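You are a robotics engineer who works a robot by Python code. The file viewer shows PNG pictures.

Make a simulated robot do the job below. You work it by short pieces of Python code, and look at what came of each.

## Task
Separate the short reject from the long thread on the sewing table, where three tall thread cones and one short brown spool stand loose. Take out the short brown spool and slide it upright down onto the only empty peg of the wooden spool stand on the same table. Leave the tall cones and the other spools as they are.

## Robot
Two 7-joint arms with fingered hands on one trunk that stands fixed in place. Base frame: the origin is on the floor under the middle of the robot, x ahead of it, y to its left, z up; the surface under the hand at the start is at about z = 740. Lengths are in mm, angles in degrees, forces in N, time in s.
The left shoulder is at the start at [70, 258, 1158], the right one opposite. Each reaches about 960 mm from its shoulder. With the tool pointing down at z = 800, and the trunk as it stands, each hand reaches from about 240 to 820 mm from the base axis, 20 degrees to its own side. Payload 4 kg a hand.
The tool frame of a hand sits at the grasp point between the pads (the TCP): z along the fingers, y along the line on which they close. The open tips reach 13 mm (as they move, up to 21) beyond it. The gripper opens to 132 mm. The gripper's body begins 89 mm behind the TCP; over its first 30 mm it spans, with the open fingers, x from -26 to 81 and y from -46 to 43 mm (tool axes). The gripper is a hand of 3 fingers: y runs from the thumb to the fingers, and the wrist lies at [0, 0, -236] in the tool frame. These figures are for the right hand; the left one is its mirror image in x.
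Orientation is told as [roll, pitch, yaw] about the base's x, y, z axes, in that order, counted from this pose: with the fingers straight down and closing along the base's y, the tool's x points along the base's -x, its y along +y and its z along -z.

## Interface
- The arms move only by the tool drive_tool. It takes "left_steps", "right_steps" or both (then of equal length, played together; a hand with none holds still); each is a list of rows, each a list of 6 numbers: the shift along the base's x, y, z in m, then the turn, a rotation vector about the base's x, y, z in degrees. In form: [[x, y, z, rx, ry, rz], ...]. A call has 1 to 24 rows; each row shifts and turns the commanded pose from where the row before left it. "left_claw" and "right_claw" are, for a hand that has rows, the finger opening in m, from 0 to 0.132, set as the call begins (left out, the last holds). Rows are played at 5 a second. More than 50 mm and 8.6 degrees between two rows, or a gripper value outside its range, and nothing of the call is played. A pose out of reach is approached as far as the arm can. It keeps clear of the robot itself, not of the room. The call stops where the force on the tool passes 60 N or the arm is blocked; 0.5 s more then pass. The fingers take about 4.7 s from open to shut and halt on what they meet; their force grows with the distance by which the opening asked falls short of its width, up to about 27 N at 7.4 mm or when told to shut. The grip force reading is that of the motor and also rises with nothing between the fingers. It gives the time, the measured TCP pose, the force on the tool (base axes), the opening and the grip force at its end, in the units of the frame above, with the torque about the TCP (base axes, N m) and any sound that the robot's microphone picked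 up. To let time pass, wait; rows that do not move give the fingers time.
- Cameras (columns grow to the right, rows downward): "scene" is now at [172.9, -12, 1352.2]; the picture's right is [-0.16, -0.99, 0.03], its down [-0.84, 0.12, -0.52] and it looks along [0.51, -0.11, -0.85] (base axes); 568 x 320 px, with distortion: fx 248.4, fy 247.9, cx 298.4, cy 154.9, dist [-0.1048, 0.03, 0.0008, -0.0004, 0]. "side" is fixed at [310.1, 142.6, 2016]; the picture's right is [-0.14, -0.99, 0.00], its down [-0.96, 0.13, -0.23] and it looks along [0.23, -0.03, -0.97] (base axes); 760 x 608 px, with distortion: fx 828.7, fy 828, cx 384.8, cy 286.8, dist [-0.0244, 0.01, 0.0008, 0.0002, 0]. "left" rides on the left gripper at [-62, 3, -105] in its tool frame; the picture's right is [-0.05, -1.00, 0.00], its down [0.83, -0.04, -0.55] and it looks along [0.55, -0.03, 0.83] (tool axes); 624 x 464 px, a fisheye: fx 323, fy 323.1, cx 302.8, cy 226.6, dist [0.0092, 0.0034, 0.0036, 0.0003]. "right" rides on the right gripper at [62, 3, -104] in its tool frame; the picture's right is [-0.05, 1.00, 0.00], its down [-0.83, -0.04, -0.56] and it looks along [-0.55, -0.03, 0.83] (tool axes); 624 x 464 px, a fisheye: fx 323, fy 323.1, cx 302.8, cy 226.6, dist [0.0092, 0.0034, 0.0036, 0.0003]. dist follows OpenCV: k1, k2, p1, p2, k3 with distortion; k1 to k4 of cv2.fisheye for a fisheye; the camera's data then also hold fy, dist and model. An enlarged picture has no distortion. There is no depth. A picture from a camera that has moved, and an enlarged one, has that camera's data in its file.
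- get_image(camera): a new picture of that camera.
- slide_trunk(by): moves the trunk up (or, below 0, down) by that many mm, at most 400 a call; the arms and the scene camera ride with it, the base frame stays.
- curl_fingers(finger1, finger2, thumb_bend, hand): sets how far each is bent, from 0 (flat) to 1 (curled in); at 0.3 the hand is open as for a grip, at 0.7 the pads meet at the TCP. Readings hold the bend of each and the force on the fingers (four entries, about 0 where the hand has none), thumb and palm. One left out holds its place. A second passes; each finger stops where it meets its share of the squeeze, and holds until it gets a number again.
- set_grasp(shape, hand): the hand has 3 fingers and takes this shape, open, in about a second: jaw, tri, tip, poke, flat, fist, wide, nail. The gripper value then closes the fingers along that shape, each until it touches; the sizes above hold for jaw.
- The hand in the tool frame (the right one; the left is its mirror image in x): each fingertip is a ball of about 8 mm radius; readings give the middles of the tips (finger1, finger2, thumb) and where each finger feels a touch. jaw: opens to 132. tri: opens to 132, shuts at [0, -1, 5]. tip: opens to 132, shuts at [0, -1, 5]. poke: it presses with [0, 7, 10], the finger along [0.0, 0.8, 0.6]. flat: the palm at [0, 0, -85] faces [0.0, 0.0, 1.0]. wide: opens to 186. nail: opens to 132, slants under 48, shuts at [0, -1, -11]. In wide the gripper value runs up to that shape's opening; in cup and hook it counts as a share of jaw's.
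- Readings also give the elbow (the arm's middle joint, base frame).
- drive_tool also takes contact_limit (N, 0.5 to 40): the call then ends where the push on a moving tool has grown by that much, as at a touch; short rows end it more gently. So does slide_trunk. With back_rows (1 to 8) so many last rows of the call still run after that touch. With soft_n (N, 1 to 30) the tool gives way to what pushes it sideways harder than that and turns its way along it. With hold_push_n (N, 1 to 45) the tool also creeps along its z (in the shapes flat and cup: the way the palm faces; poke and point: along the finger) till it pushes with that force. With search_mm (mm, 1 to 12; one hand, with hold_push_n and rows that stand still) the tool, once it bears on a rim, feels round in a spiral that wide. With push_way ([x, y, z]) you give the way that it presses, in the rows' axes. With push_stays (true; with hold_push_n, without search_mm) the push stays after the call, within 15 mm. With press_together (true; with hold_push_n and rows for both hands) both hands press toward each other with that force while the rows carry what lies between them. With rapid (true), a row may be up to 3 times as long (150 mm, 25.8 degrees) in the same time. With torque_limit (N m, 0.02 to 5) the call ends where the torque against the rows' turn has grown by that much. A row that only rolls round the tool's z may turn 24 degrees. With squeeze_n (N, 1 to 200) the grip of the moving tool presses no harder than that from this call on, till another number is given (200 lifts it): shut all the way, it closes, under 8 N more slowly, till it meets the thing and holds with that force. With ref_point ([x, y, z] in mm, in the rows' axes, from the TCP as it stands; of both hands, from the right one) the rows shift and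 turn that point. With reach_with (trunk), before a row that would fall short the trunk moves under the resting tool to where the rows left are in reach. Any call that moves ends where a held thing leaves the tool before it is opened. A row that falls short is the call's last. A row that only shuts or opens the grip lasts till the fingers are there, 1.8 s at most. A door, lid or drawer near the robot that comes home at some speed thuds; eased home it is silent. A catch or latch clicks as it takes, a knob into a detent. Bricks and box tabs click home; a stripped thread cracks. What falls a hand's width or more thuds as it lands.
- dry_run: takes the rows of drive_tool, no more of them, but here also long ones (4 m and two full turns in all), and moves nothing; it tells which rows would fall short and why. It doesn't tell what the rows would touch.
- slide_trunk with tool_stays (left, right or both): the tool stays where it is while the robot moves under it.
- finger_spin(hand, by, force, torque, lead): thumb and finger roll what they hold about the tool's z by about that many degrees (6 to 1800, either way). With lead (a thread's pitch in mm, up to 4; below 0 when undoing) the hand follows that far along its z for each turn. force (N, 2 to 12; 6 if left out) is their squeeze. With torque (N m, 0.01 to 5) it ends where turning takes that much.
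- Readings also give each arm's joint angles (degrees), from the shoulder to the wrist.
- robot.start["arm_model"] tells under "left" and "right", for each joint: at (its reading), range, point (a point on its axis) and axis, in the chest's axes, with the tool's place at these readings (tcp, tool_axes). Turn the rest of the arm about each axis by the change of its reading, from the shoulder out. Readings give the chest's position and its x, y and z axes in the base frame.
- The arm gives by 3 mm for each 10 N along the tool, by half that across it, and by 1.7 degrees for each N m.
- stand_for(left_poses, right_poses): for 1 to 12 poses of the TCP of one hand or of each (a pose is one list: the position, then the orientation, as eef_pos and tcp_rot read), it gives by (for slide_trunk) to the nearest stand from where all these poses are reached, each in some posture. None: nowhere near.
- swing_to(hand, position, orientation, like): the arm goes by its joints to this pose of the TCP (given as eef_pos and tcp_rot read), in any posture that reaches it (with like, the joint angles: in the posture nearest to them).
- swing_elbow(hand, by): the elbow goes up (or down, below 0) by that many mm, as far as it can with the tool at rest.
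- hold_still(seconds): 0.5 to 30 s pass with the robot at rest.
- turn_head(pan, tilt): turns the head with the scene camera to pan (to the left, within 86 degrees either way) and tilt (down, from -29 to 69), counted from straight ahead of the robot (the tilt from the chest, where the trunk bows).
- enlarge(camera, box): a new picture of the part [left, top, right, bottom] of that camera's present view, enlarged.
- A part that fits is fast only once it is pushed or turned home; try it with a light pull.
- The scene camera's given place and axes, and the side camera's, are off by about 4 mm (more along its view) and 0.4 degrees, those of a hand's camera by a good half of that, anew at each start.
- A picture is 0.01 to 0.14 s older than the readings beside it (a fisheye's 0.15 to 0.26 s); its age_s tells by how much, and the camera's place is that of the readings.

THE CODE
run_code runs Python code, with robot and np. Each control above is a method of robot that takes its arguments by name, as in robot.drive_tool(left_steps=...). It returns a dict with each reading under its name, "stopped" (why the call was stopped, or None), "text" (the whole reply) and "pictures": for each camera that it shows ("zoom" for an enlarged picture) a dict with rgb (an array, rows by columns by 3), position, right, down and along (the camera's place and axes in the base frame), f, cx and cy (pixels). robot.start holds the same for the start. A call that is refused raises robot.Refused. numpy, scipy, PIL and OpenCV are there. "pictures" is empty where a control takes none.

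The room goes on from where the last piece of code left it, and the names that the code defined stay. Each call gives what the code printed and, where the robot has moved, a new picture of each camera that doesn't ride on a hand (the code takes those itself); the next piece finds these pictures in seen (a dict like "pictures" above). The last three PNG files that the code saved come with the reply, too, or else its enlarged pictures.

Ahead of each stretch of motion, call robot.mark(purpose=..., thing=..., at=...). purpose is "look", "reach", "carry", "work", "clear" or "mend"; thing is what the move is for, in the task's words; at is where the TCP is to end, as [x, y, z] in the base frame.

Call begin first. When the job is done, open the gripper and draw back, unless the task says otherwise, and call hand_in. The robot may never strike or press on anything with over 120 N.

Request:
begin()

```text
The code runs in /workdir/runs/start0.
clock: 0.0
left_eef_pos: [566.8, 372.6, 1062.2]
left_tcp_rot: [0.0, 0.1, 0.0]
left_force: [-1.2, 0.9, 0.1]
left_ft_torque: [0.0, 0.01, -0.01]
left_gripper_width: 131.7
left_gripper_force: 0.1
left_shape: jaw
left_bend: [0.3, 0.3, 0.3]
left_finger forces: [0.0, 0.0, 0.0, 0.0, 0.0, 0.0]
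left_fingertips: [[-11.8, 74.1, 4.8], [12.8, 74.8, 4.9], [0.7, -75.0, 4.0]]
left_joint angles: [96.6, 60.9, -63.5, 86.0, -93.8, 112.8, -66.0]
left_elbow: [259.5, 543.5, 1159.6]
right_eef_pos: [654.0, -181.9, 1062.4]
right_tcp_rot: [-0.1, 0.1, 0.0]
right_force: [-0.2, 0.4, 0.7]
right_ft_torque: [-0.01, 0.03, 0.0]
right_gripper_width: 131.9
right_gripper_force: 0.0
right_shape: jaw
right_bend: [0.3, 0.3, 0.3]
right_finger forces: [0.1, 0.0, 0.1, 0.1, 0.0, 0.0]
right_fingertips: [[12.1, 74.2, 5.1], [-12.2, 73.8, 4.6], [-0.5, -74.8, 3.8]]
right_joint angles: [95.3, 30.5, -61.6, 88.6, 84.1, -115.4, -34.3]
right_elbow: [379.9, -406.9, 1142.9]
trunk travel left (down, up): [-195.0, 267.0]
chest position: [36.9, 2.2, 1164.0]
chest axes: [[0.9824, -0.0004, -0.1867], [0.0002, 1.0, -0.0009], [0.1867, 0.0009, 0.9824]]
head pan, tilt: [-9.5, 47.9]
at 0 s; pictures: scene, side
```

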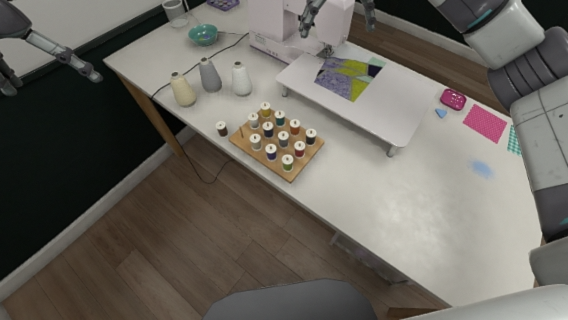

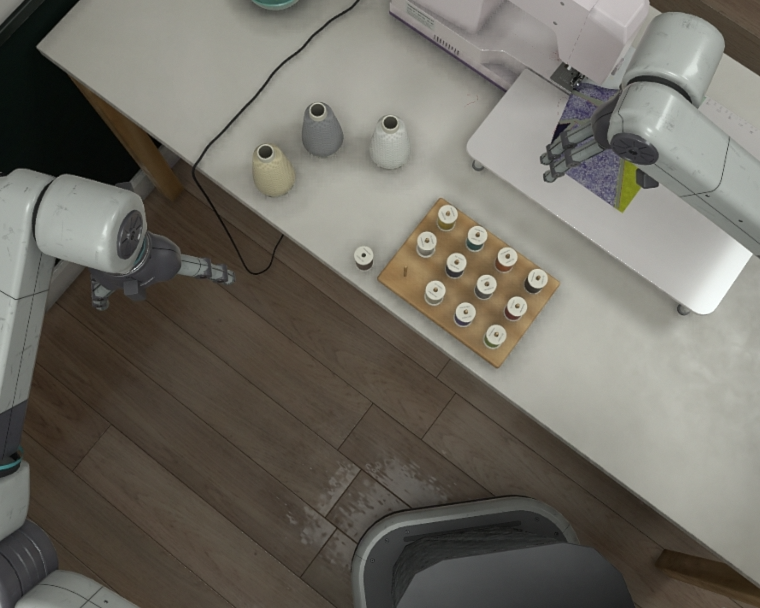

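```python
from PIL import Image
import cv2
print(robot.start.keys())
for k,p in robot.start['pictures'].items():
    print(k,{a:b for a,b in p.items() if a!='rgb'})
print(robot.start['arm_model'])
z1=robot.enlarge(camera='side',box=[335,215,455,311])
z2=robot.enlarge(camera='scene',box=[200,105,280,160])
for z in (z1,z2):
    print(z['text']); p=z['pictures']['zoom']; print({a:b for a,b in p.items() if a!='rgb'}, p['rgb'].shape)
```

```text
dict_keys(['stopped', 'text', 'clock', 'left_eef_pos', 'left_tcp_rot', 'left_force', 'left_ft_torque', 'left_gripper_width', 'left_gripper_force', 'left_shape', 'left_bend', 'left_finger forces', 'left_fingertips', 'left_joint angles', 'left_elbow', 'right_eef_pos', 'right_tcp_rot', 'right_force', 'right_ft_torque', 'right_gripper_width', 'right_gripper_force', 'right_shape', 'right_bend', 'right_finger forces', 'right_fingertips', 'right_joint angles', 'right_elbow', 'trunk travel left (down, up)', 'chest position', 'chest axes', 'head pan, tilt', 'pictures', 'arm_model'])
scene {'position': array([ 172.9,  -12. , 1352.2]), 'right': array([-0.1626, -0.9862,  0.0318]), 'down': array([-0.8439,  0.1223, -0.5223]), 'along': array([ 0.5112, -0.1117, -0.8522]), 'f': 248.4, 'cx': 298.4, 'cy': 154.9, 'fy': 247.9, 'dist': array([-0.1048,  0.03  ,  0.0008, -0.0004,  0.    ]), 'model': 'radial', 'age_s': 0.024}
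right {'position': array([ 590.1, -177.3, 1166.6]), 'right': array([ 0.0517,  0.9986, -0.0028]), 'down': array([ 0.8312, -0.0416,  0.5544]), 'along': array([ 0.5535, -0.0309, -0.8322]), 'f': 323.0, 'cx': 302.8, 'cy': 226.6, 'fy': 323.1, 'dist': array([0.0092, 0.0034, 0.0036, 0.0003]), 'model': 'fisheye', 'age_s': 0.17}
left {'position': array([ 630.4,  374.9, 1166.2]), 'right': array([ 5.220e-02, -9.986e-01,  2.000e-04]), 'down': array([-0.8304, -0.0433,  0.5556]), 'along': array([-0.5548, -0.0292, -0.8314]), 'f': 323.0, 'cx': 302.8, 'cy': 226.6, 'fy': 323.1, 'dist': array([0.0092, 0.0034, 0.0036, 0.0003]), 'model': 'fisheye', 'age_s': 0.19}
side {'position': array([ 310.1,  142.6, 2016. ]), 'right': array([-0.135 , -0.9908,  0.    ]), 'down': array([-0.9639,  0.1314, -0.2318]), 'along': array([ 0.2297, -0.0313, -0.9728]), 'f': 828.7, 'cx': 384.8, 'cy': 286.8, 'fy': 828.0, 'dist': array([-0.0244,  0.01  ,  0.0008,  0.0002,  0.    ]), 'model': 'radial', 'age_s': 0.047}
{'left': {'at': [96.64, 60.86, -63.46, 86.0, -93.84, 112.78, -66.04], 'range': [[-66.0, 170.0], [-23.0, 147.0], [-147.0, 147.0], [2.0, 144.0], [-164.0, 164.0], [-115.0, 115.0], [-172.0, 172.0]], 'point': [[34.1, 183.6, 0.3], [34.1, 257.1, 0.4], [83.3, 346.1, 6.4], [221.0, 540.0, 37.5], [324.4, 523.9, 102.6], [489.4, 369.6, 234.3], [499.8, 369.6, 180.3]], 'axis': [[0.0002, -1.0, -0.0009], [-0.1205, -0.0009, 0.9927], [-0.4833, -0.8734, -0.0595], [0.4953, -0.2168, -0.8412], [-0.7538, 0.3741, -0.5403], [0.3976, 0.9142, 0.0782], [-0.1904, -0.0012, 0.9817]], 'slides': [False, False, False, False, False, False, False], 'tcp': [534.4, 369.9, 2.3], 'tool_axes': [[-0.9817, -0.0009, -0.1904], [-0.0011, 1.0, 0.001], [0.1904, 0.0012, -0.9817]]}, 'right': {'at': [95.26, 30.46, -61.64, 88.61, 84.13, -115.4, -34.34], 'range':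 [[-66.0, 170.0], [-23.0, 147.0], [-147.0, 147.0], [2.0, 144.0], [-164.0, 164.0], [-115.0, 115.0], [-172.0, 172.0]], 'point': [[34.1, -185.7, 0.0], [34.2, -259.3, -0.1], [121.6, -310.9, 8.3], [338.1, -407.5, 44.3], [414.7, -335.2, 108.3], [573.5, -183.1, 249.8], [584.0, -183.1, 195.8]], 'axis': [[0.0002, -1.0, -0.0009], [0.0966, 0.0009, -0.9953], [0.8581, -0.5068, 0.0828], [-0.3246, -0.4103, 0.8523], [0.4186, 0.7457, 0.5184], [0.8105, -0.5642, 0.1571], [0.1905, 0.0003, -0.9817]], 'slides': [False, False, False, False, False, False, False], 'tcp': [618.6, -183.0, 17.8], 'tool_axes': [[-0.9817, 0.0002, -0.1905], [0.0001, 1.0, 0.0004], [0.1905, 0.0003, -0.9817]]}}
6.31 times; it has an f, cx and cy of its own
{'position': array([ 310.1,  142.6, 2016. ]), 'right': array([-0.135 , -0.9908,  0.    ]), 'down': array([-0.9639,  0.1314, -0.2318]), 'along': array([ 0.2297, -0.0313, -0.9728]), 'f': 5227.5, 'cx': 315.6, 'cy': 453.6, 'age_s': 0.047} (607, 760, 3)
5.67 times; it has an f, cx and cy of its own
{'position': array([ 172.9,  -12. , 1352.2]), 'right': array([-0.1626, -0.9862,  0.0318]), 'down': array([-0.8439,  0.1223, -0.5223]), 'along': array([ 0.5112, -0.1117, -0.8522]), 'f': 1407.9, 'cx': 620.6, 'cy': 289.6, 'age_s': 0.024} (319, 568, 3)
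at 0 s; pictures: 002_zoom.png, 003_zoom.png
```

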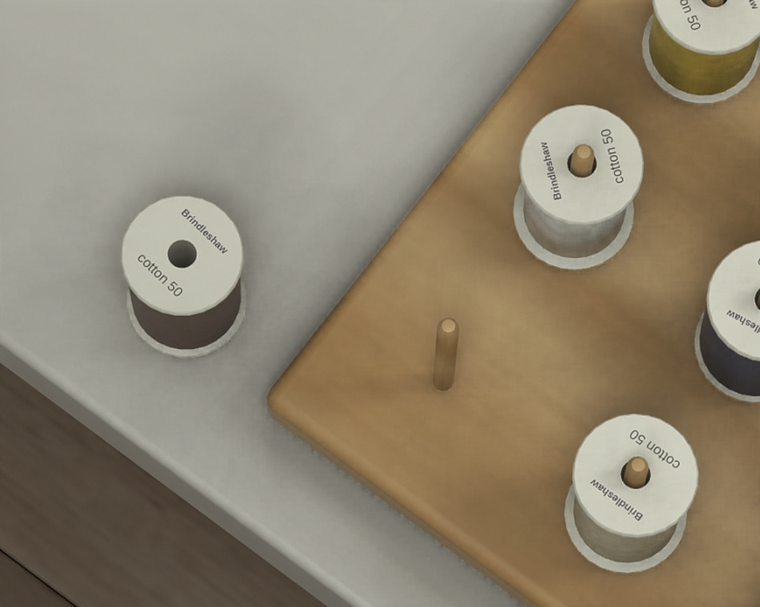

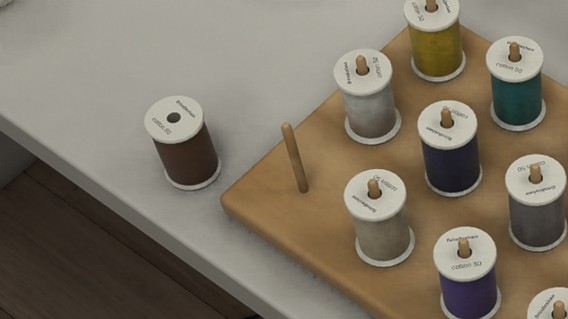

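```python
def ray(p,u,v):
    if 'dist' in p and p.get('model') is not None:
        K=np.array([[p['f'],0,p['cx']],[0,p['fy'],p['cy']],[0,0,1.]])
        pt=np.array([[[u,v]]],float)
        if p['model']=='fisheye': x,y=cv2.fisheye.undistortPoints(pt,K,np.array(p['dist']))[0,0]
        else: x,y=cv2.undistortPoints(pt,K,np.array(p['dist']))[0,0]
    else:
        x=(u-p['cx'])/p['f']; y=(v-p['cy'])/p['f']
    d=x*p['right']+y*p['down']+p['along']
    return np.array(p['position'],float), d/np.linalg.norm(d)
def proj(p,X):
    X=np.atleast_2d(np.array(X,float))-p['position']
    c=np.stack([X@p['right'],X@p['down'],X@p['along']],1)
    if 'dist' in p and p.get('model') is not None:
        K=np.array([[p['f'],0,p['cx']],[0,p['fy'],p['cy']],[0,0,1.]])
        if p['model']=='fisheye': o=cv2.fisheye.projectPoints(c[None],np.zeros(3),np.zeros(3),K,np.array(p['dist']))[0][0]
        else: o=cv2.projectPoints(c,np.zeros(3),np.zeros(3),K,np.array(p['dist']))[0][:,0]
    else:
        o=np.stack([p['cx']+p['f']*c[:,0]/c[:,2],p['cy']+p['f']*c[:,1]/c[:,2]],1)
    return o.squeeze()
def tri(rs):
    A=np.zeros((3,3));b=np.zeros(3)
    for o,d in rs:
        M=np.eye(3)-np.outer(d,d);A+=M;b+=M@o
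    X=np.linalg.solve(A,b)
    return X,[round(float(np.linalg.norm(np.cross(X-o,d))),2) for o,d in rs]
def onz(r,z):
    o,d=r; return o+d*(z-o[2])/d[2]
np.set_printoptions(precision=2,suppress=True)
A=z1['pictures']['zoom'];B=z2['pictures']['zoom']
pts={'spooltop':((182,254),(173.5,118)),'pegtop':((448,325),(286,126)),'pegbase':((443,383),(303.5,189)),'peg_w':((583,151),(361,58)),'peg_b':((638,464),(372,182))}
for k,(a,b) in pts.items(): print(k,tri([ray(A,*a),ray(B,*b)]))
L0=robot.get_image(camera='left')['pictures']['left'];R0=robot.get_image(camera='right')['pictures']['right']
Image.fromarray(np.hstack([L0['rgb'],R0['rgb']])).save('hands.png')
X=tri([ray(A,*pts['spooltop'][0]),ray(B,*pts['spooltop'][1])])[0]
print(proj(L0,X),proj(R0,X))
```

```text
spooltop (array([661.13, 126.69, 765.37]), [1.81, 1.81])
pegtop (array([627.37,  65.61, 790.84]), [1.54, 1.54])
pegbase (array([626.26,  65.55, 738.3 ]), [1.77, 1.77])
peg_w (array([666.48,  26.26, 790.84]), [2.0, 2.0])
peg_b (array([586.55,  25.52, 791.76]), [1.22, 1.22])
[495.52  43.03] [521.32 101.8 ]
at 0 s; pictures: hands.png
```

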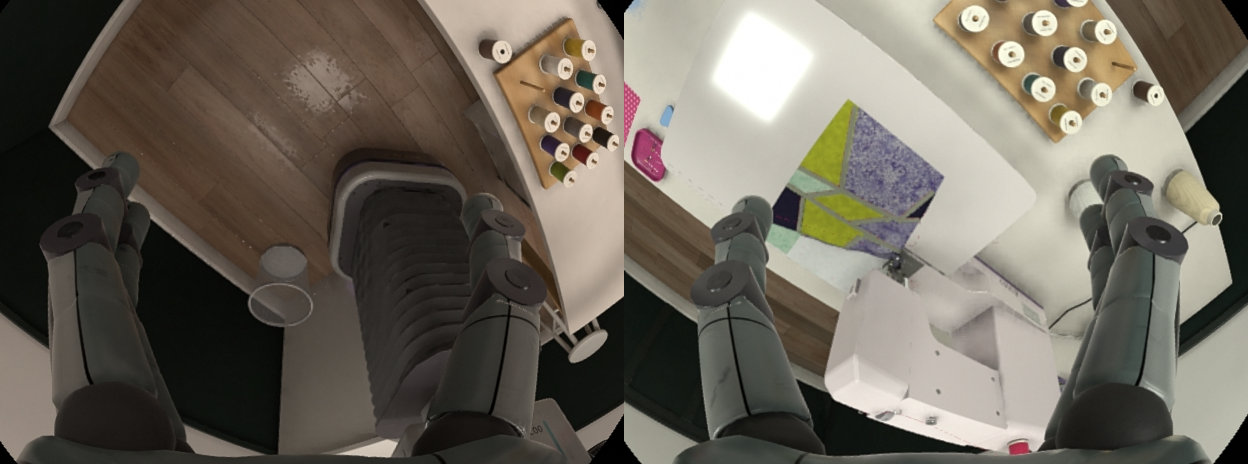

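```python
C=robot.enlarge(camera='left',box=[468,28,598,138])['pictures']['zoom']
D=robot.enlarge(camera='right',box=[430,15,555,125])['pictures']['zoom']
for p in (C,D): print({a:b for a,b in p.items() if a!='rgb'}, p['rgb'].shape)
```

```text
{'position': array([ 630.4,  374.9, 1166.2]), 'right': array([ 0.05, -1.  ,  0.  ]), 'down': array([-0.83, -0.04,  0.56]), 'along': array([-0.55, -0.03, -0.83]), 'f': 642.7, 'cx': -369.8, 'cy': 745.0, 'age_s': 0.19} (624, 624, 3)
{'position': array([ 590.1, -177.3, 1166.6]), 'right': array([ 0.05,  1.  , -0.  ]), 'down': array([ 0.83, -0.04,  0.55]), 'along': array([ 0.55, -0.03, -0.83]), 'f': 810.2, 'cx': -348.0, 'cy': 858.3, 'age_s': 0.17} (624, 624, 3)
at 0 s; pictures: 006_zoom.png, 007_zoom.png
```

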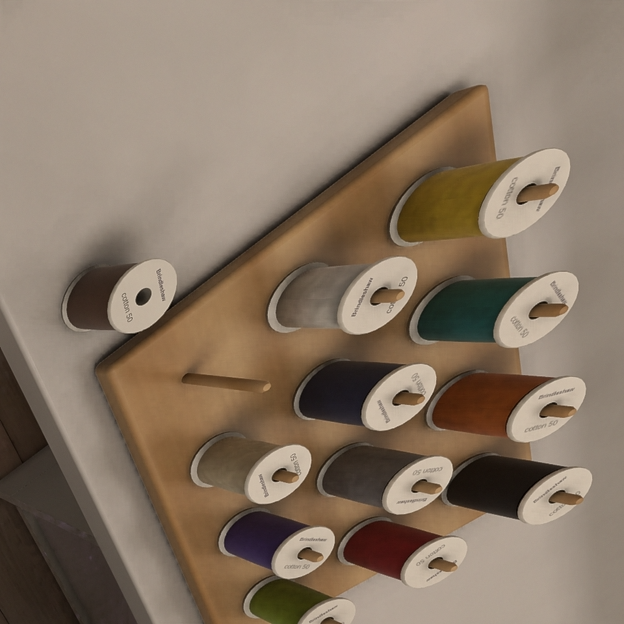

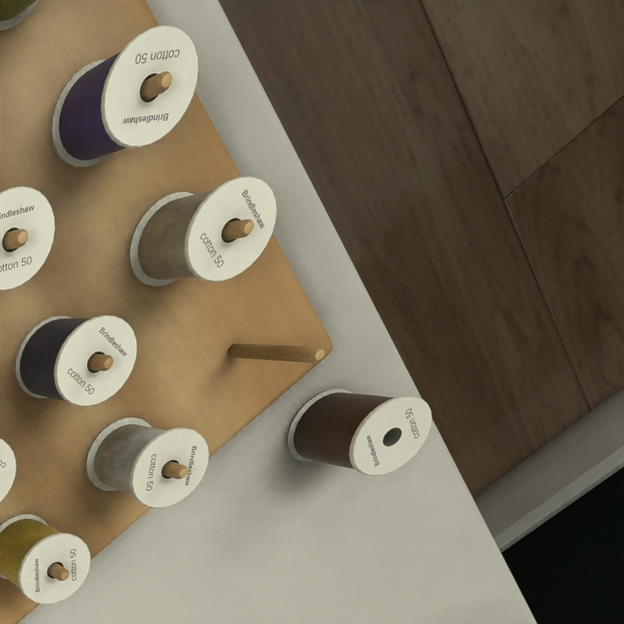

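```python
pts={'spooltop':((182,254),(173.5,118),(143,296.5),(392.5,436.5)),'pegtop':((448,325),(286,126),(267,387),(320,354.5)),'pegbase':((443,383),(303.5,189),(187,378.5),(233,351)),'peg_w':((583,151),(361,58),(399,295),(182,470.5)),'peg_b':((638,464),(372,182),(295,477.5),(246,227)),
'hole_w':((582,164),(362.5,70),(379,296),(171,469)),'hole_b':((636,474),(375,194),(279,474),(231.5,230.5))}
P={}
for k,v in pts.items():
    rs=[ray(p,*uv) for p,uv in zip((A,B,C,D),v)]
    P[k]=tri(rs)[0]
    print(k,tri(rs),'hands',tri(rs[2:]))
# sizes
zt=P['spooltop'][2]
print('dia',np.linalg.norm(onz(ray(A,122,255),zt)-onz(ray(A,243,255),zt)),'hole',np.linalg.norm(onz(ray(A,167.5,255),zt)-onz(ray(A,196.5,255),zt)))
print('peg dia',np.linalg.norm(onz(ray(A,436,350),770)-onz(ray(A,457,352),770)))
S=robot.start['pictures']['side'];SC=robot.start['pictures']['scene']
for n,a,b in [('cone1',(265,151),(175,74)),('cone2',(317,110),(204,60)),('cone3',(390,123),(238,63))]:
    print(n,tri([ray(S,*a),ray(SC,*b)]))
for z in (715,720,725,730): print(z,onz(ray(A,186.5,300),z),onz(ray(B,192.5,167),z))
for uv in [(268,400),(575,0),(530,607)]: print(onz(ray(A,*uv),740))
print(onz(ray(A,0,338),725),onz(ray(A,360,607),725))
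```

```text
spooltop (array([650.23, 126.08, 784.77]), [5.14, 5.97, 0.93, 4.36]) hands (array([648.94, 127.79, 787.27]), [2.09, 2.09])
pegtop (array([616.74,  66.05, 811.08]), [5.22, 5.79, 1.21, 3.95]) hands (array([615.85,  67.6 , 813.53]), [2.02, 2.02])
pegbase (array([616.72,  66.01, 757.67]), [4.63, 5.3, 0.98, 3.46]) hands (array([615.94,  67.38, 760.04]), [1.71, 1.71])
peg_w (array([654.98,  27.77, 810.33]), [5.55, 5.8, 1.51, 4.53]) hands (array([653.68,  29.54, 812.6 ]), [2.54, 2.54])
peg_b (array([577.28,  26.51, 810.85]), [4.91, 4.76, 1.4, 3.55]) hands (array([576.56,  27.49, 812.72]), [2.19, 2.19])
hole_w (array([654.92,  28.  , 801.43]), [4.91, 5.75, 1.36, 4.12]) hands (array([653.91,  29.95, 803.94]), [2.08, 2.08])
hole_b (array([577.22,  26.62, 801.4 ]), [4.69, 5.15, 1.27, 3.57]) hands (array([576.68,  28.05, 803.56]), [1.98, 1.98])
dia 29.56215423426584 hole 7.085144403253818
peg dia 5.191334023319482
cone1 (array([825.  , 253.95, 838.7 ]), [3.09, 3.09])
cone2 (array([882.17, 167.69, 836.8 ]), [2.96, 2.96])
cone3 (array([843.27,  58.43, 841.28]), [3.73, 3.73])
715 [662.1 128.2 715. ] [667.84 126.56 715.  ]
720 [660.74 128.26 720.  ] [663.96 125.47 720.  ]
725 [659.39 128.31 725.  ] [660.08 124.38 725.  ]
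730 [658.04 128.37 730.  ] [656.19 123.3  730.  ]
[626.74 111.54 740.  ]
[720.81  19.56 740.  ]
[565.24  53.92 740.  ]
[655.86 176.77 725.  ] [574.03  95.34 725.  ]
at 0 s; pictures: none, as the robot has not moved
```

```python
from scipy.optimize import least_squares
from scipy.spatial.transform import Rotation as Rot
def corr(p,c):
    q=dict(p); M=np.stack([p['right'],p['down'],p['along']],1)
    U,_,Vt=np.linalg.svd(M); M=U@Vt
    q['position']=p['position']+M@c[:3]
    M2=M@Rot.from_rotvec(np.radians(c[3:6])).as_matrix()
    q['right'],q['down'],q['along']=M2.T
    return q
names=list(pts)
sig=np.array([[3,3,5,.3,.3,.3],[3,3,5,.3,.3,.3],[1.7,1.7,2.8,.18,.18,.18],[1.7,1.7,2.8,.18,.18,.18]])
def res(x):
    cs=x[:24].reshape(4,6);Xs=x[24:].reshape(-1,3);r=[(cs/sig).ravel()]
    for i,p in enumerate((A,B,C,D)):
        r.append((proj(corr(p,cs[i]),Xs)-np.array([pts[n][i] for n in names])).ravel()/1.0)
    return np.concatenate(r)
s=least_squares(res,np.concatenate([np.zeros(24)]+[P[n] for n in names]))
CS=s.x[:24].reshape(4,6);print(CS)
for n,X in zip(names,s.x[24:].reshape(-1,3)): print(n,X); P[n]=X
print(np.std(s.fun[24:]))
def bez(ctrl,n,ease=True):
    ctrl=np.array(ctrl,float); from math import comb
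    t=np.linspace(0,1,400);k=len(ctrl)-1
    c=sum(comb(k,i)*((1-t)**(k-i)*t**i)[:,None]*ctrl[i] for i in range(k+1))
    L=np.r_[0,np.cumsum(np.linalg.norm(np.diff(c,axis=0),axis=1))]
    u=np.linspace(0,1,n+1); u=(1-np.cos(np.pi*u))/2 if ease else u
    return np.stack([np.interp(u*L[-1],L,c[:,j]) for j in range(3)],1)
def rows(path,rot=(0,0,0)):
    d=np.diff(path,axis=0)/1000; n=len(d)
    return [[float(a) for a in x]+[float(r)/n for r in rot] for x in d]
p0=np.array(robot.start['left_eef_pos'])
hover=np.array([P['spooltop'][0],P['spooltop'][1]-1.3,840])
path=bez([p0,[620,210,1020],[hover[0],hover[1],960],hover],14)
print(path)
print(robot.dry_run(left_steps=rows(path)+[[0,0,-0.06,0,0,0],[0,0,0.09,0,0,0],[-.034,-.06,0,0,0,0],[0,0,-.075,0,0,0]])['text'])
```

```text
[[ 0.33  2.5   4.35 -0.13  0.05  0.11]
 [-0.7  -1.11 -5.26  0.06 -0.32 -0.25]
 [-0.49  0.41  1.99  0.01 -0.15  0.07]
 [-0.61  1.41  1.39  0.06 -0.09  0.02]]
spooltop [648.95 127.79 784.85]
pegtop [615.7   67.81 810.86]
pegbase [615.52  67.7  756.91]
peg_w [653.84  29.54 810.37]
peg_b [576.27  28.15 810.16]
hole_w [653.63  29.59 801.36]
hole_b [576.16  28.24 800.75]
0.5932785782704996
[[ 566.8   372.6  1062.2 ]
 [ 568.21  368.29 1061.07]
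 [ 572.37  355.6  1057.64]
 [ 579.05  335.26 1051.76]
 [ 587.87  308.46 1043.14]
 [ 598.33  276.85 1031.33]
 [ 609.73  242.56 1015.67]
 [ 621.19  208.29  995.38]
 [ 631.62  177.34  969.91]
 [ 639.81  153.17  940.02]
 [ 645.08  137.75  908.74]
 [ 647.72  130.04  880.42]
 [ 648.71  127.18  858.44]
 [ 648.93  126.53  844.67]
 [ 648.95  126.49  840.  ]]
every row is in reach
left fingertips at the last pose, as now bent (base frame): [[626.0, 139.0, 792.0], [602.0, 139.0, 792.0], [615.0, -10.0, 793.0]]
at 0 s; pictures: scene, side
```

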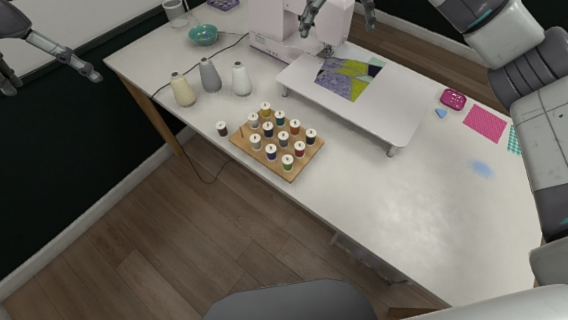

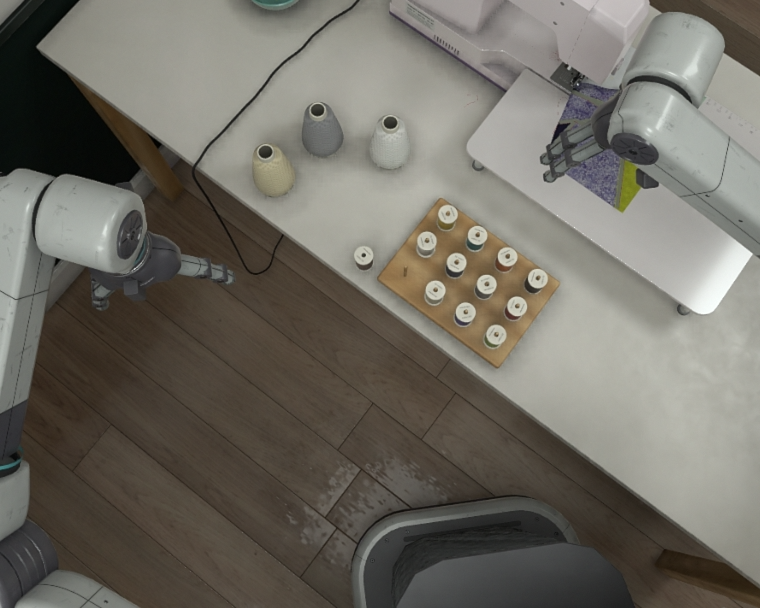

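```python
robot.mark(purpose='reach',thing='short brown spool',at=[649,126.5,783])
r=robot.drive_tool(left_steps=rows(path,(0,-0.1,0)),left_claw=0.050)
print(r['text'])
r1=r
L1=robot.get_image(camera='left')['pictures']['left']
print(proj(L1,[P['spooltop'],P['pegtop'],P['pegbase']]))
Image.fromarray(L1['rgb']).resize((1248,928),Image.LANCZOS).save('l1.png')
```

```text
clock: 3.9
left_eef_pos: [647.6, 123.9, 840.9]
left_tcp_rot: [0.0, 0.1, 0.1]
left_force: [-0.7, -0.4, 0.5]
left_ft_torque: [-0.02, 0.0, -0.01]
left_gripper_width: 50.8
left_gripper_force: 0.1
left_shape: jaw
left_bend: [0.55, 0.55, 0.54]
left_finger forces: [0.0, 0.0, 0.0, 0.1, 0.0, 0.0]
left_fingertips: [[-11.5, 31.7, 5.2], [11.8, 31.5, 4.9], [0.4, -34.9, 3.9]]
left_joint angles: [87.5, 27.8, -80.3, 68.5, -102.0, 88.9, -50.1]
left_elbow: [377.6, 388.8, 1094.3]
right_eef_pos: [653.0, -182.1, 1061.4]
right_tcp_rot: [-0.1, 0.1, 0.0]
right_force: [-0.3, -0.2, -0.3]
right_ft_torque: [0.02, -0.03, -0.02]
right_gripper_width: 131.9
right_gripper_force: 0.1
right_shape: jaw
right_bend: [0.3, 0.3, 0.3]
right_finger forces: [0.1, 0.0, 0.1, 0.0, 0.0, 0.0]
right_fingertips: [[12.1, 74.2, 5.1], [-12.2, 73.8, 4.6], [-0.5, -74.8, 3.8]]
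right_joint angles: [95.2, 30.5, -61.7, 88.6, 84.1, -115.4, -34.3]
right_elbow: [378.8, -407.1, 1147.0]
left joints allow a turn about the tool's z of: [120.0, -220.0]
trunk travel left (down, up): [-195.0, 267.0]
chest position: [37.9, -0.3, 1165.0]
chest axes: [[0.9825, 0.0, -0.1864], [0.0, 1.0, 0.0001], [0.1864, -0.0001, 0.9825]]
head pan, tilt: [-9.5, 47.9]
[[296.69 152.  ]
 [406.94 237.52]
 [385.42 190.37]]
at 4 s; pictures: scene, side, l1.png
```

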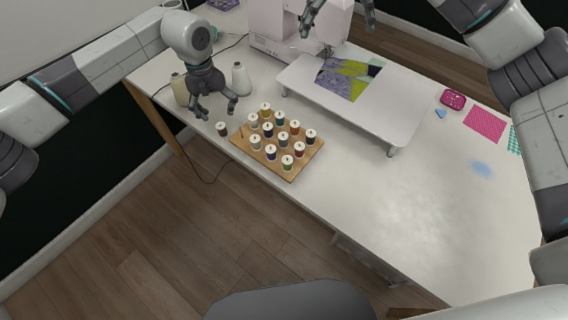

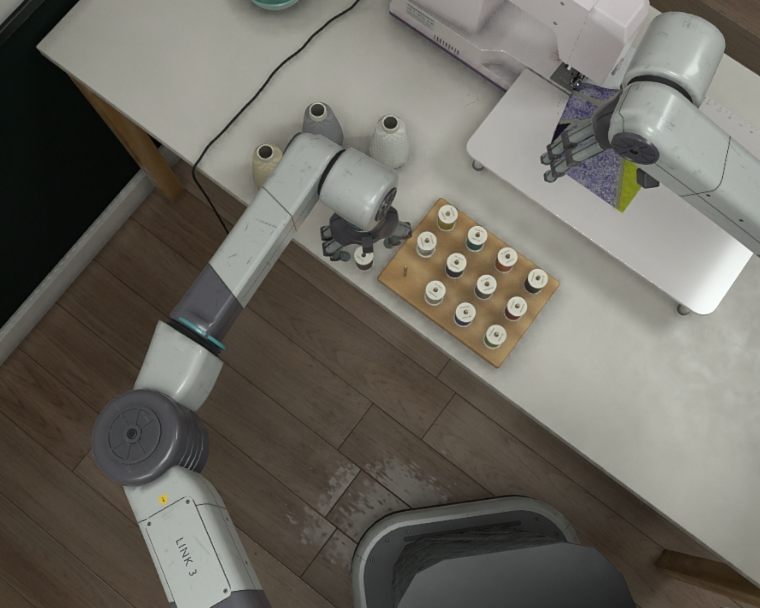

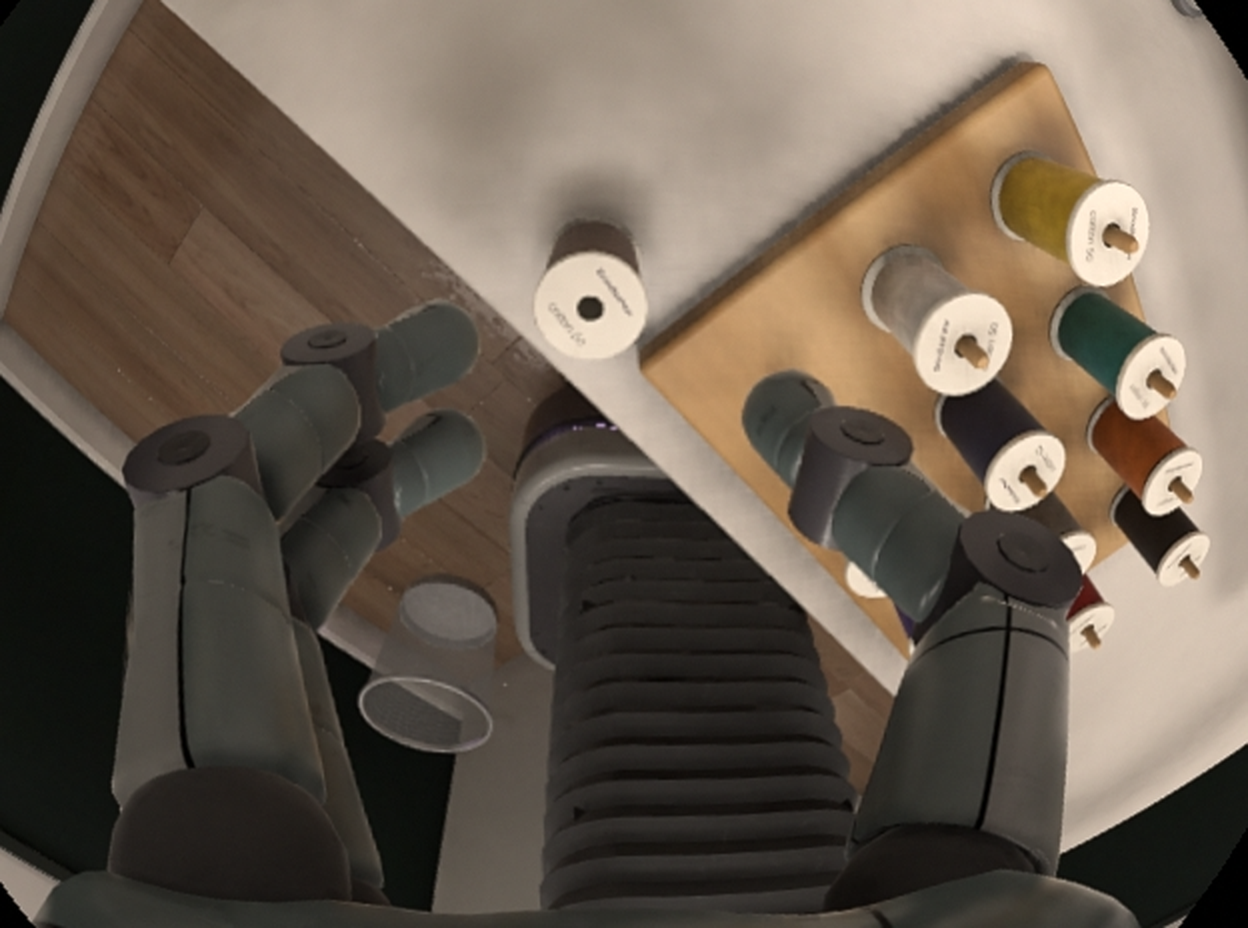

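```python
def zoom(cam,box): return robot.enlarge(camera=cam,box=box)['pictures']['zoom']
def info(p): print({a:b for a,b in p.items() if a!='rgb'}, p['rgb'].shape)
C1=zoom('left',[170,90,430,283]); B1=zoom('scene',[180,85,280,141]); D1=zoom('right',[470,45,595,155])
for p in (C1,B1,D1): info(p)
def toolR(rot):
    return Rot.from_euler('xyz',rot,degrees=True).as_matrix()@np.diag([-1,1,-1.])
def tips(r):
    return np.array(r['left_eef_pos'])+np.array(r['left_fingertips'])@toolR(r['left_tcp_rot']).T
def circ(c,rad,n=60,ax=(0,0,1)):
    ax=np.array(ax,float);ax/=np.linalg.norm(ax);u=np.cross(ax,[0.3,1,0.1]);u/=np.linalg.norm(u);v=np.cross(ax,u)
    t=np.linspace(0,2*np.pi,n,endpoint=False);return np.array(c)+rad*(np.cos(t)[:,None]*u+np.sin(t)[:,None]*v)
def overlay(p,sets,name,sc=2):
    im=cv2.resize(p['rgb'],None,fx=sc,fy=sc,interpolation=cv2.INTER_CUBIC)
    for Xs,col in sets:
        for u,v in np.atleast_2d(proj(p,Xs)):
            cv2.circle(im,(int(round((u+.5)*sc-.5)),int(round((v+.5)*sc-.5))),1,col,-1)
    Image.fromarray(im).save(name)
T=tips(r1)
for p,c,n in ((C1,CS[2],'c1.png'),(B1,CS[1],'b1.png'),(D1,CS[3],'d1.png')):
    q=corr(p,c)
    sets=[(circ(t,8,30,t-q['position']),(255,0,0)) for t in T]+[(circ(P['spooltop'],14.6),(0,255,0)),(circ(P['spooltop'],3.5,20),(0,255,0)),(circ(P['spooltop']-[0,0,44],14.6),(0,0,255)),(circ(P['pegtop'],2.5,12),(0,255,0))]
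    overlay(q,sets,n)
```

```text
{'position': array([708.9, 128. , 944.3]), 'right': array([ 0.05, -1.  ,  0.  ]), 'down': array([-0.83, -0.04,  0.56]), 'along': array([-0.56, -0.03, -0.83]), 'f': 688.4, 'cx': 319.4, 'cy': 411.9, 'age_s': 0.205} (624, 624, 3)
{'position': array([ 173.2,  -13.3, 1352.9]), 'right': array([-0.16, -0.99,  0.03]), 'down': array([-0.84,  0.12, -0.52]), 'along': array([ 0.51, -0.11, -0.85]), 'f': 1356.5, 'cx': 667.9, 'cy': 394.9, 'age_s': 0.039} (319, 568, 3)
{'position': array([ 590.4, -179. , 1166.7]), 'right': array([ 0.05,  1.  , -0.  ]), 'down': array([ 0.83, -0.04,  0.55]), 'along': array([ 0.55, -0.03, -0.83]), 'f': 704.3, 'cx': -407.1, 'cy': 719.2, 'age_s': 0.185} (624, 624, 3)
at 4 s; pictures: c1.png, b1.png, d1.png
```

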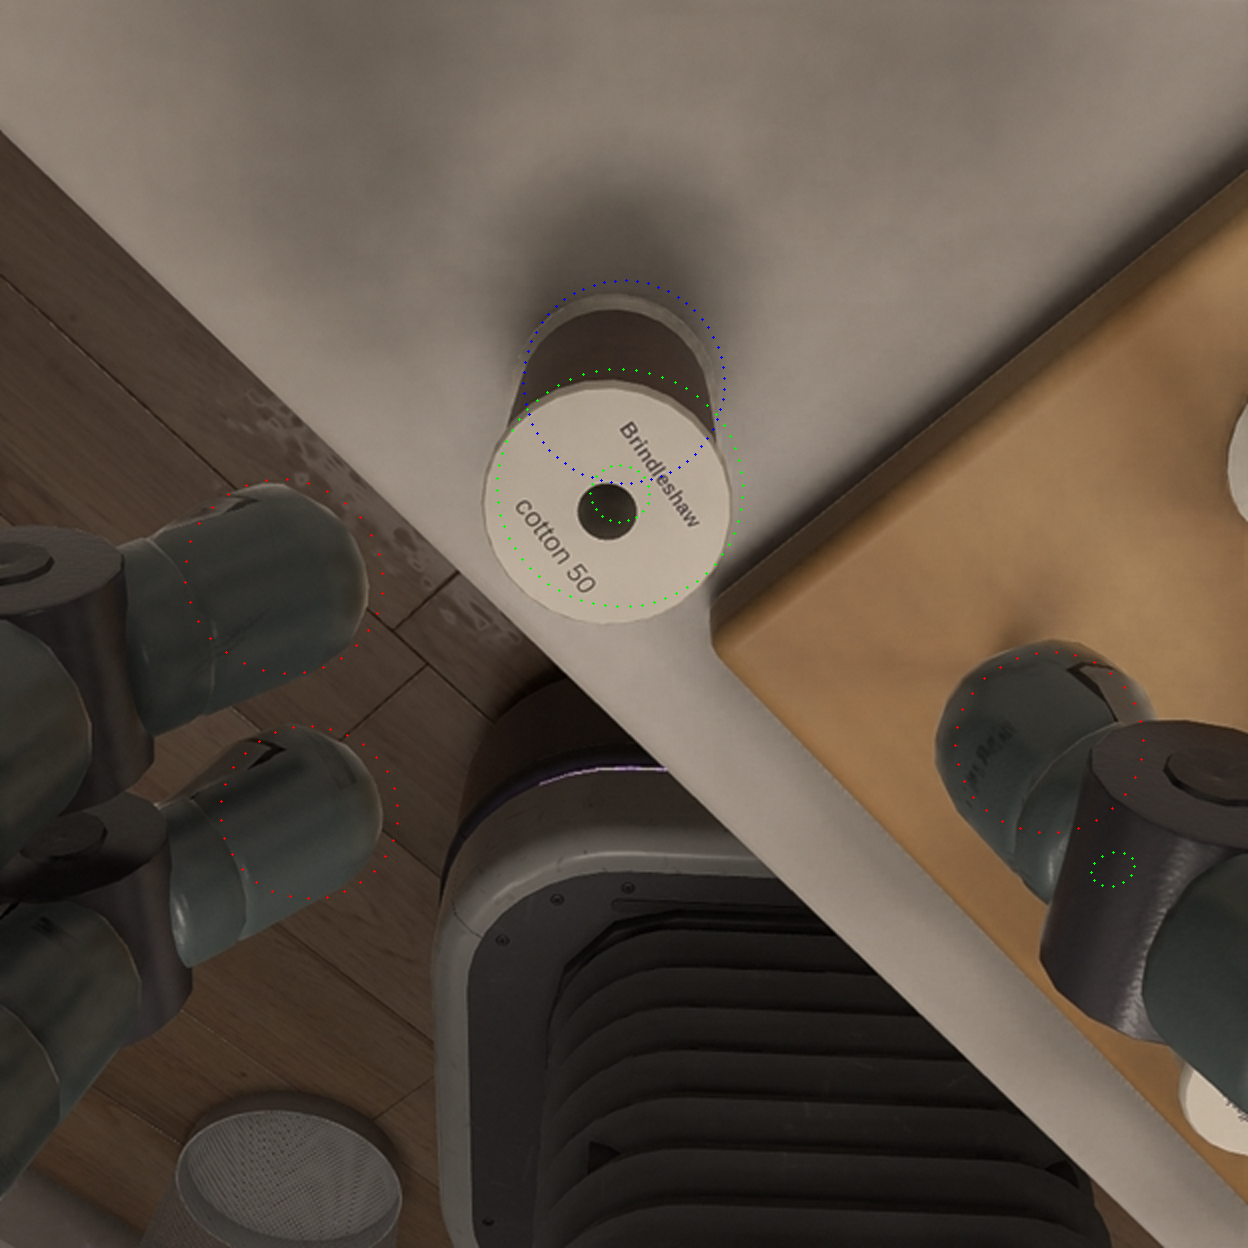

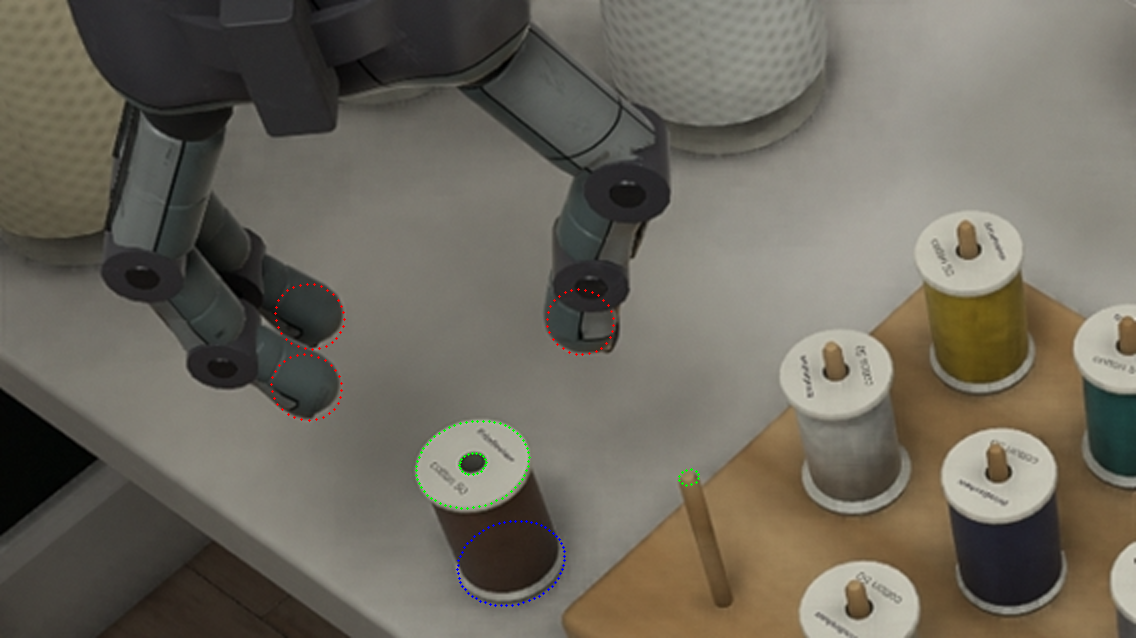

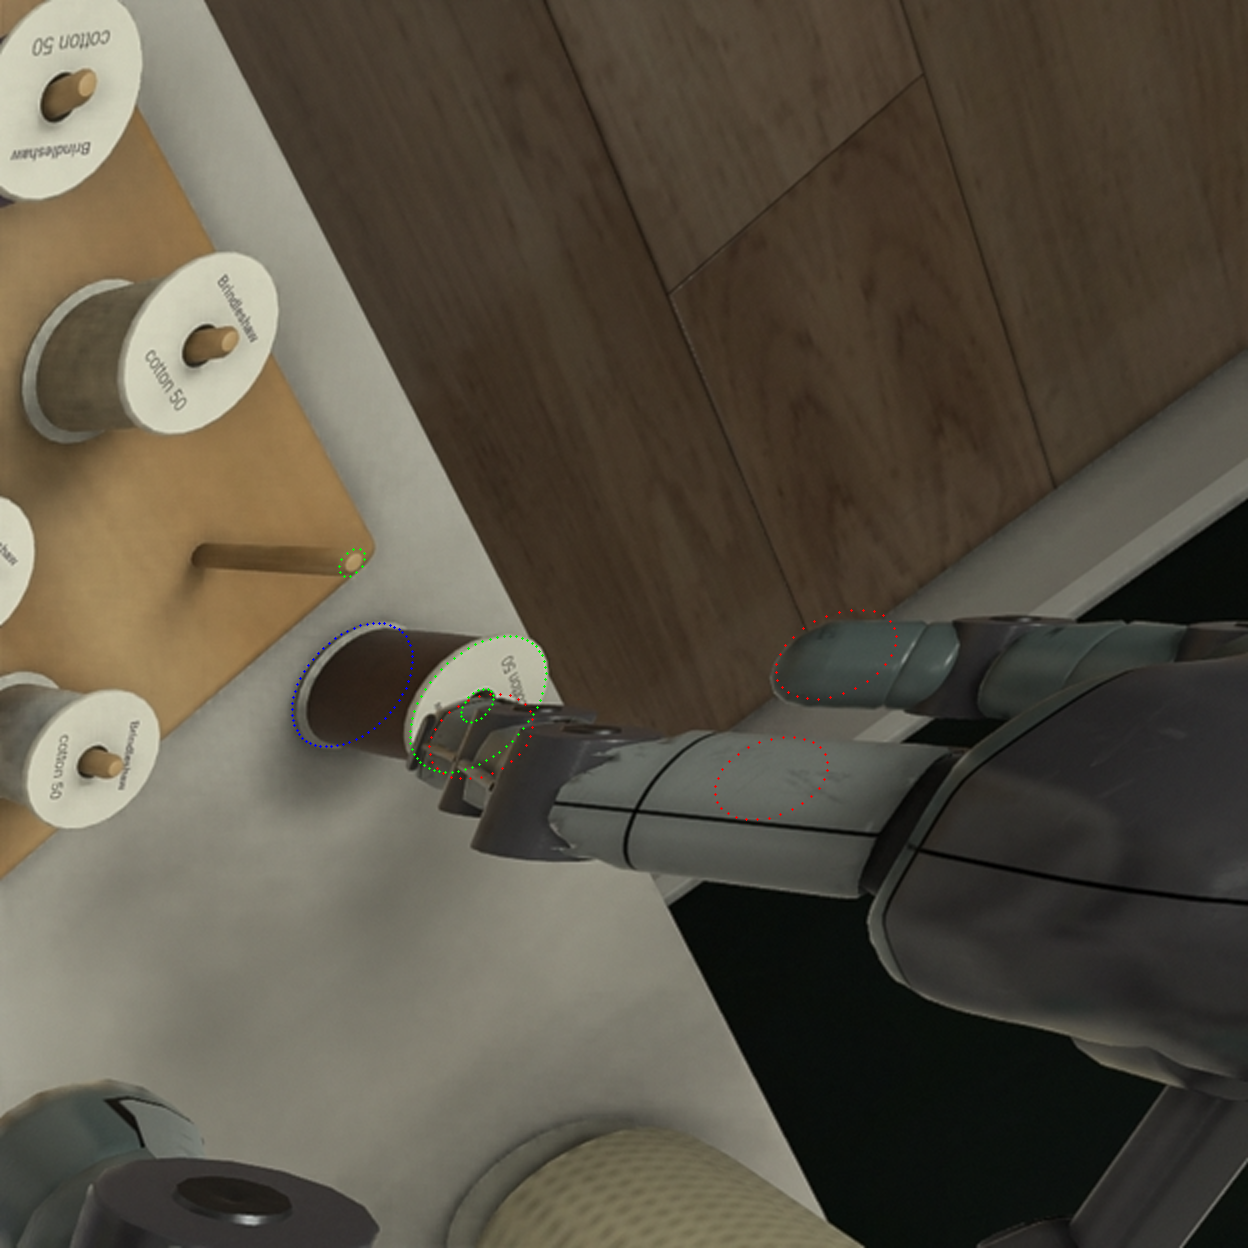

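```python
robot.mark(purpose='reach',thing='short brown spool',at=[647.5,127.1,777])
p=np.array(r['left_eef_pos']);g=np.array([647.5,127.1,777])
r=robot.drive_tool(left_steps=rows(bez([p,[g[0],g[1],815],g],6)))
def show(r): print({k:r[k] for k in r if k.startswith('left_') and k not in('left_elbow','left_shape')},r['stopped'],r['chest position'],r['clock'])
show(r); r2=r
C2=zoom('left',[170,110,430,303]); B2=zoom('scene',[180,95,280,151])
T=tips(r2)
for p,c,n in ((C2,CS[2],'c1.png'),(B2,CS[1],'b1.png')):
    q=corr(p,c)
    sets=[(circ(t,8,30,t-q['position']),(255,0,0)) for t in T]+[(circ(P['spooltop'],14.6),(0,255,0)),(circ(P['spooltop'],3.5,20),(0,255,0)),(circ(P['spooltop']-[0,0,44],14.6),(0,0,255)),(circ(P['pegtop'],2.5,12),(0,255,0))]
    overlay(q,sets,n)
```

```text
{'left_eef_pos': [647.1, 127.1, 776.8], 'left_tcp_rot': [0.0, 0.1, 0.0], 'left_force': [-0.7, -0.8, -0.4], 'left_ft_torque': [-0.01, 0.03, 0.0], 'left_gripper_width': 50.8, 'left_gripper_force': 0.0, 'left_bend': [0.55, 0.55, 0.54], 'left_finger forces': [0.1, 0.0, 0.1, 0.1, 0.0, 0.1], 'left_fingertips': [[-11.5, 31.7, 5.2], [11.8, 31.5, 4.9], [0.4, -34.9, 3.9]], 'left_joint angles': [83.0, 26.7, -82.1, 65.2, -104.2, 83.3, -51.7]} None [38.0, -0.4, 1165.0] 5.4
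at 5 s; pictures: scene, side, c1.png, b1.png
```

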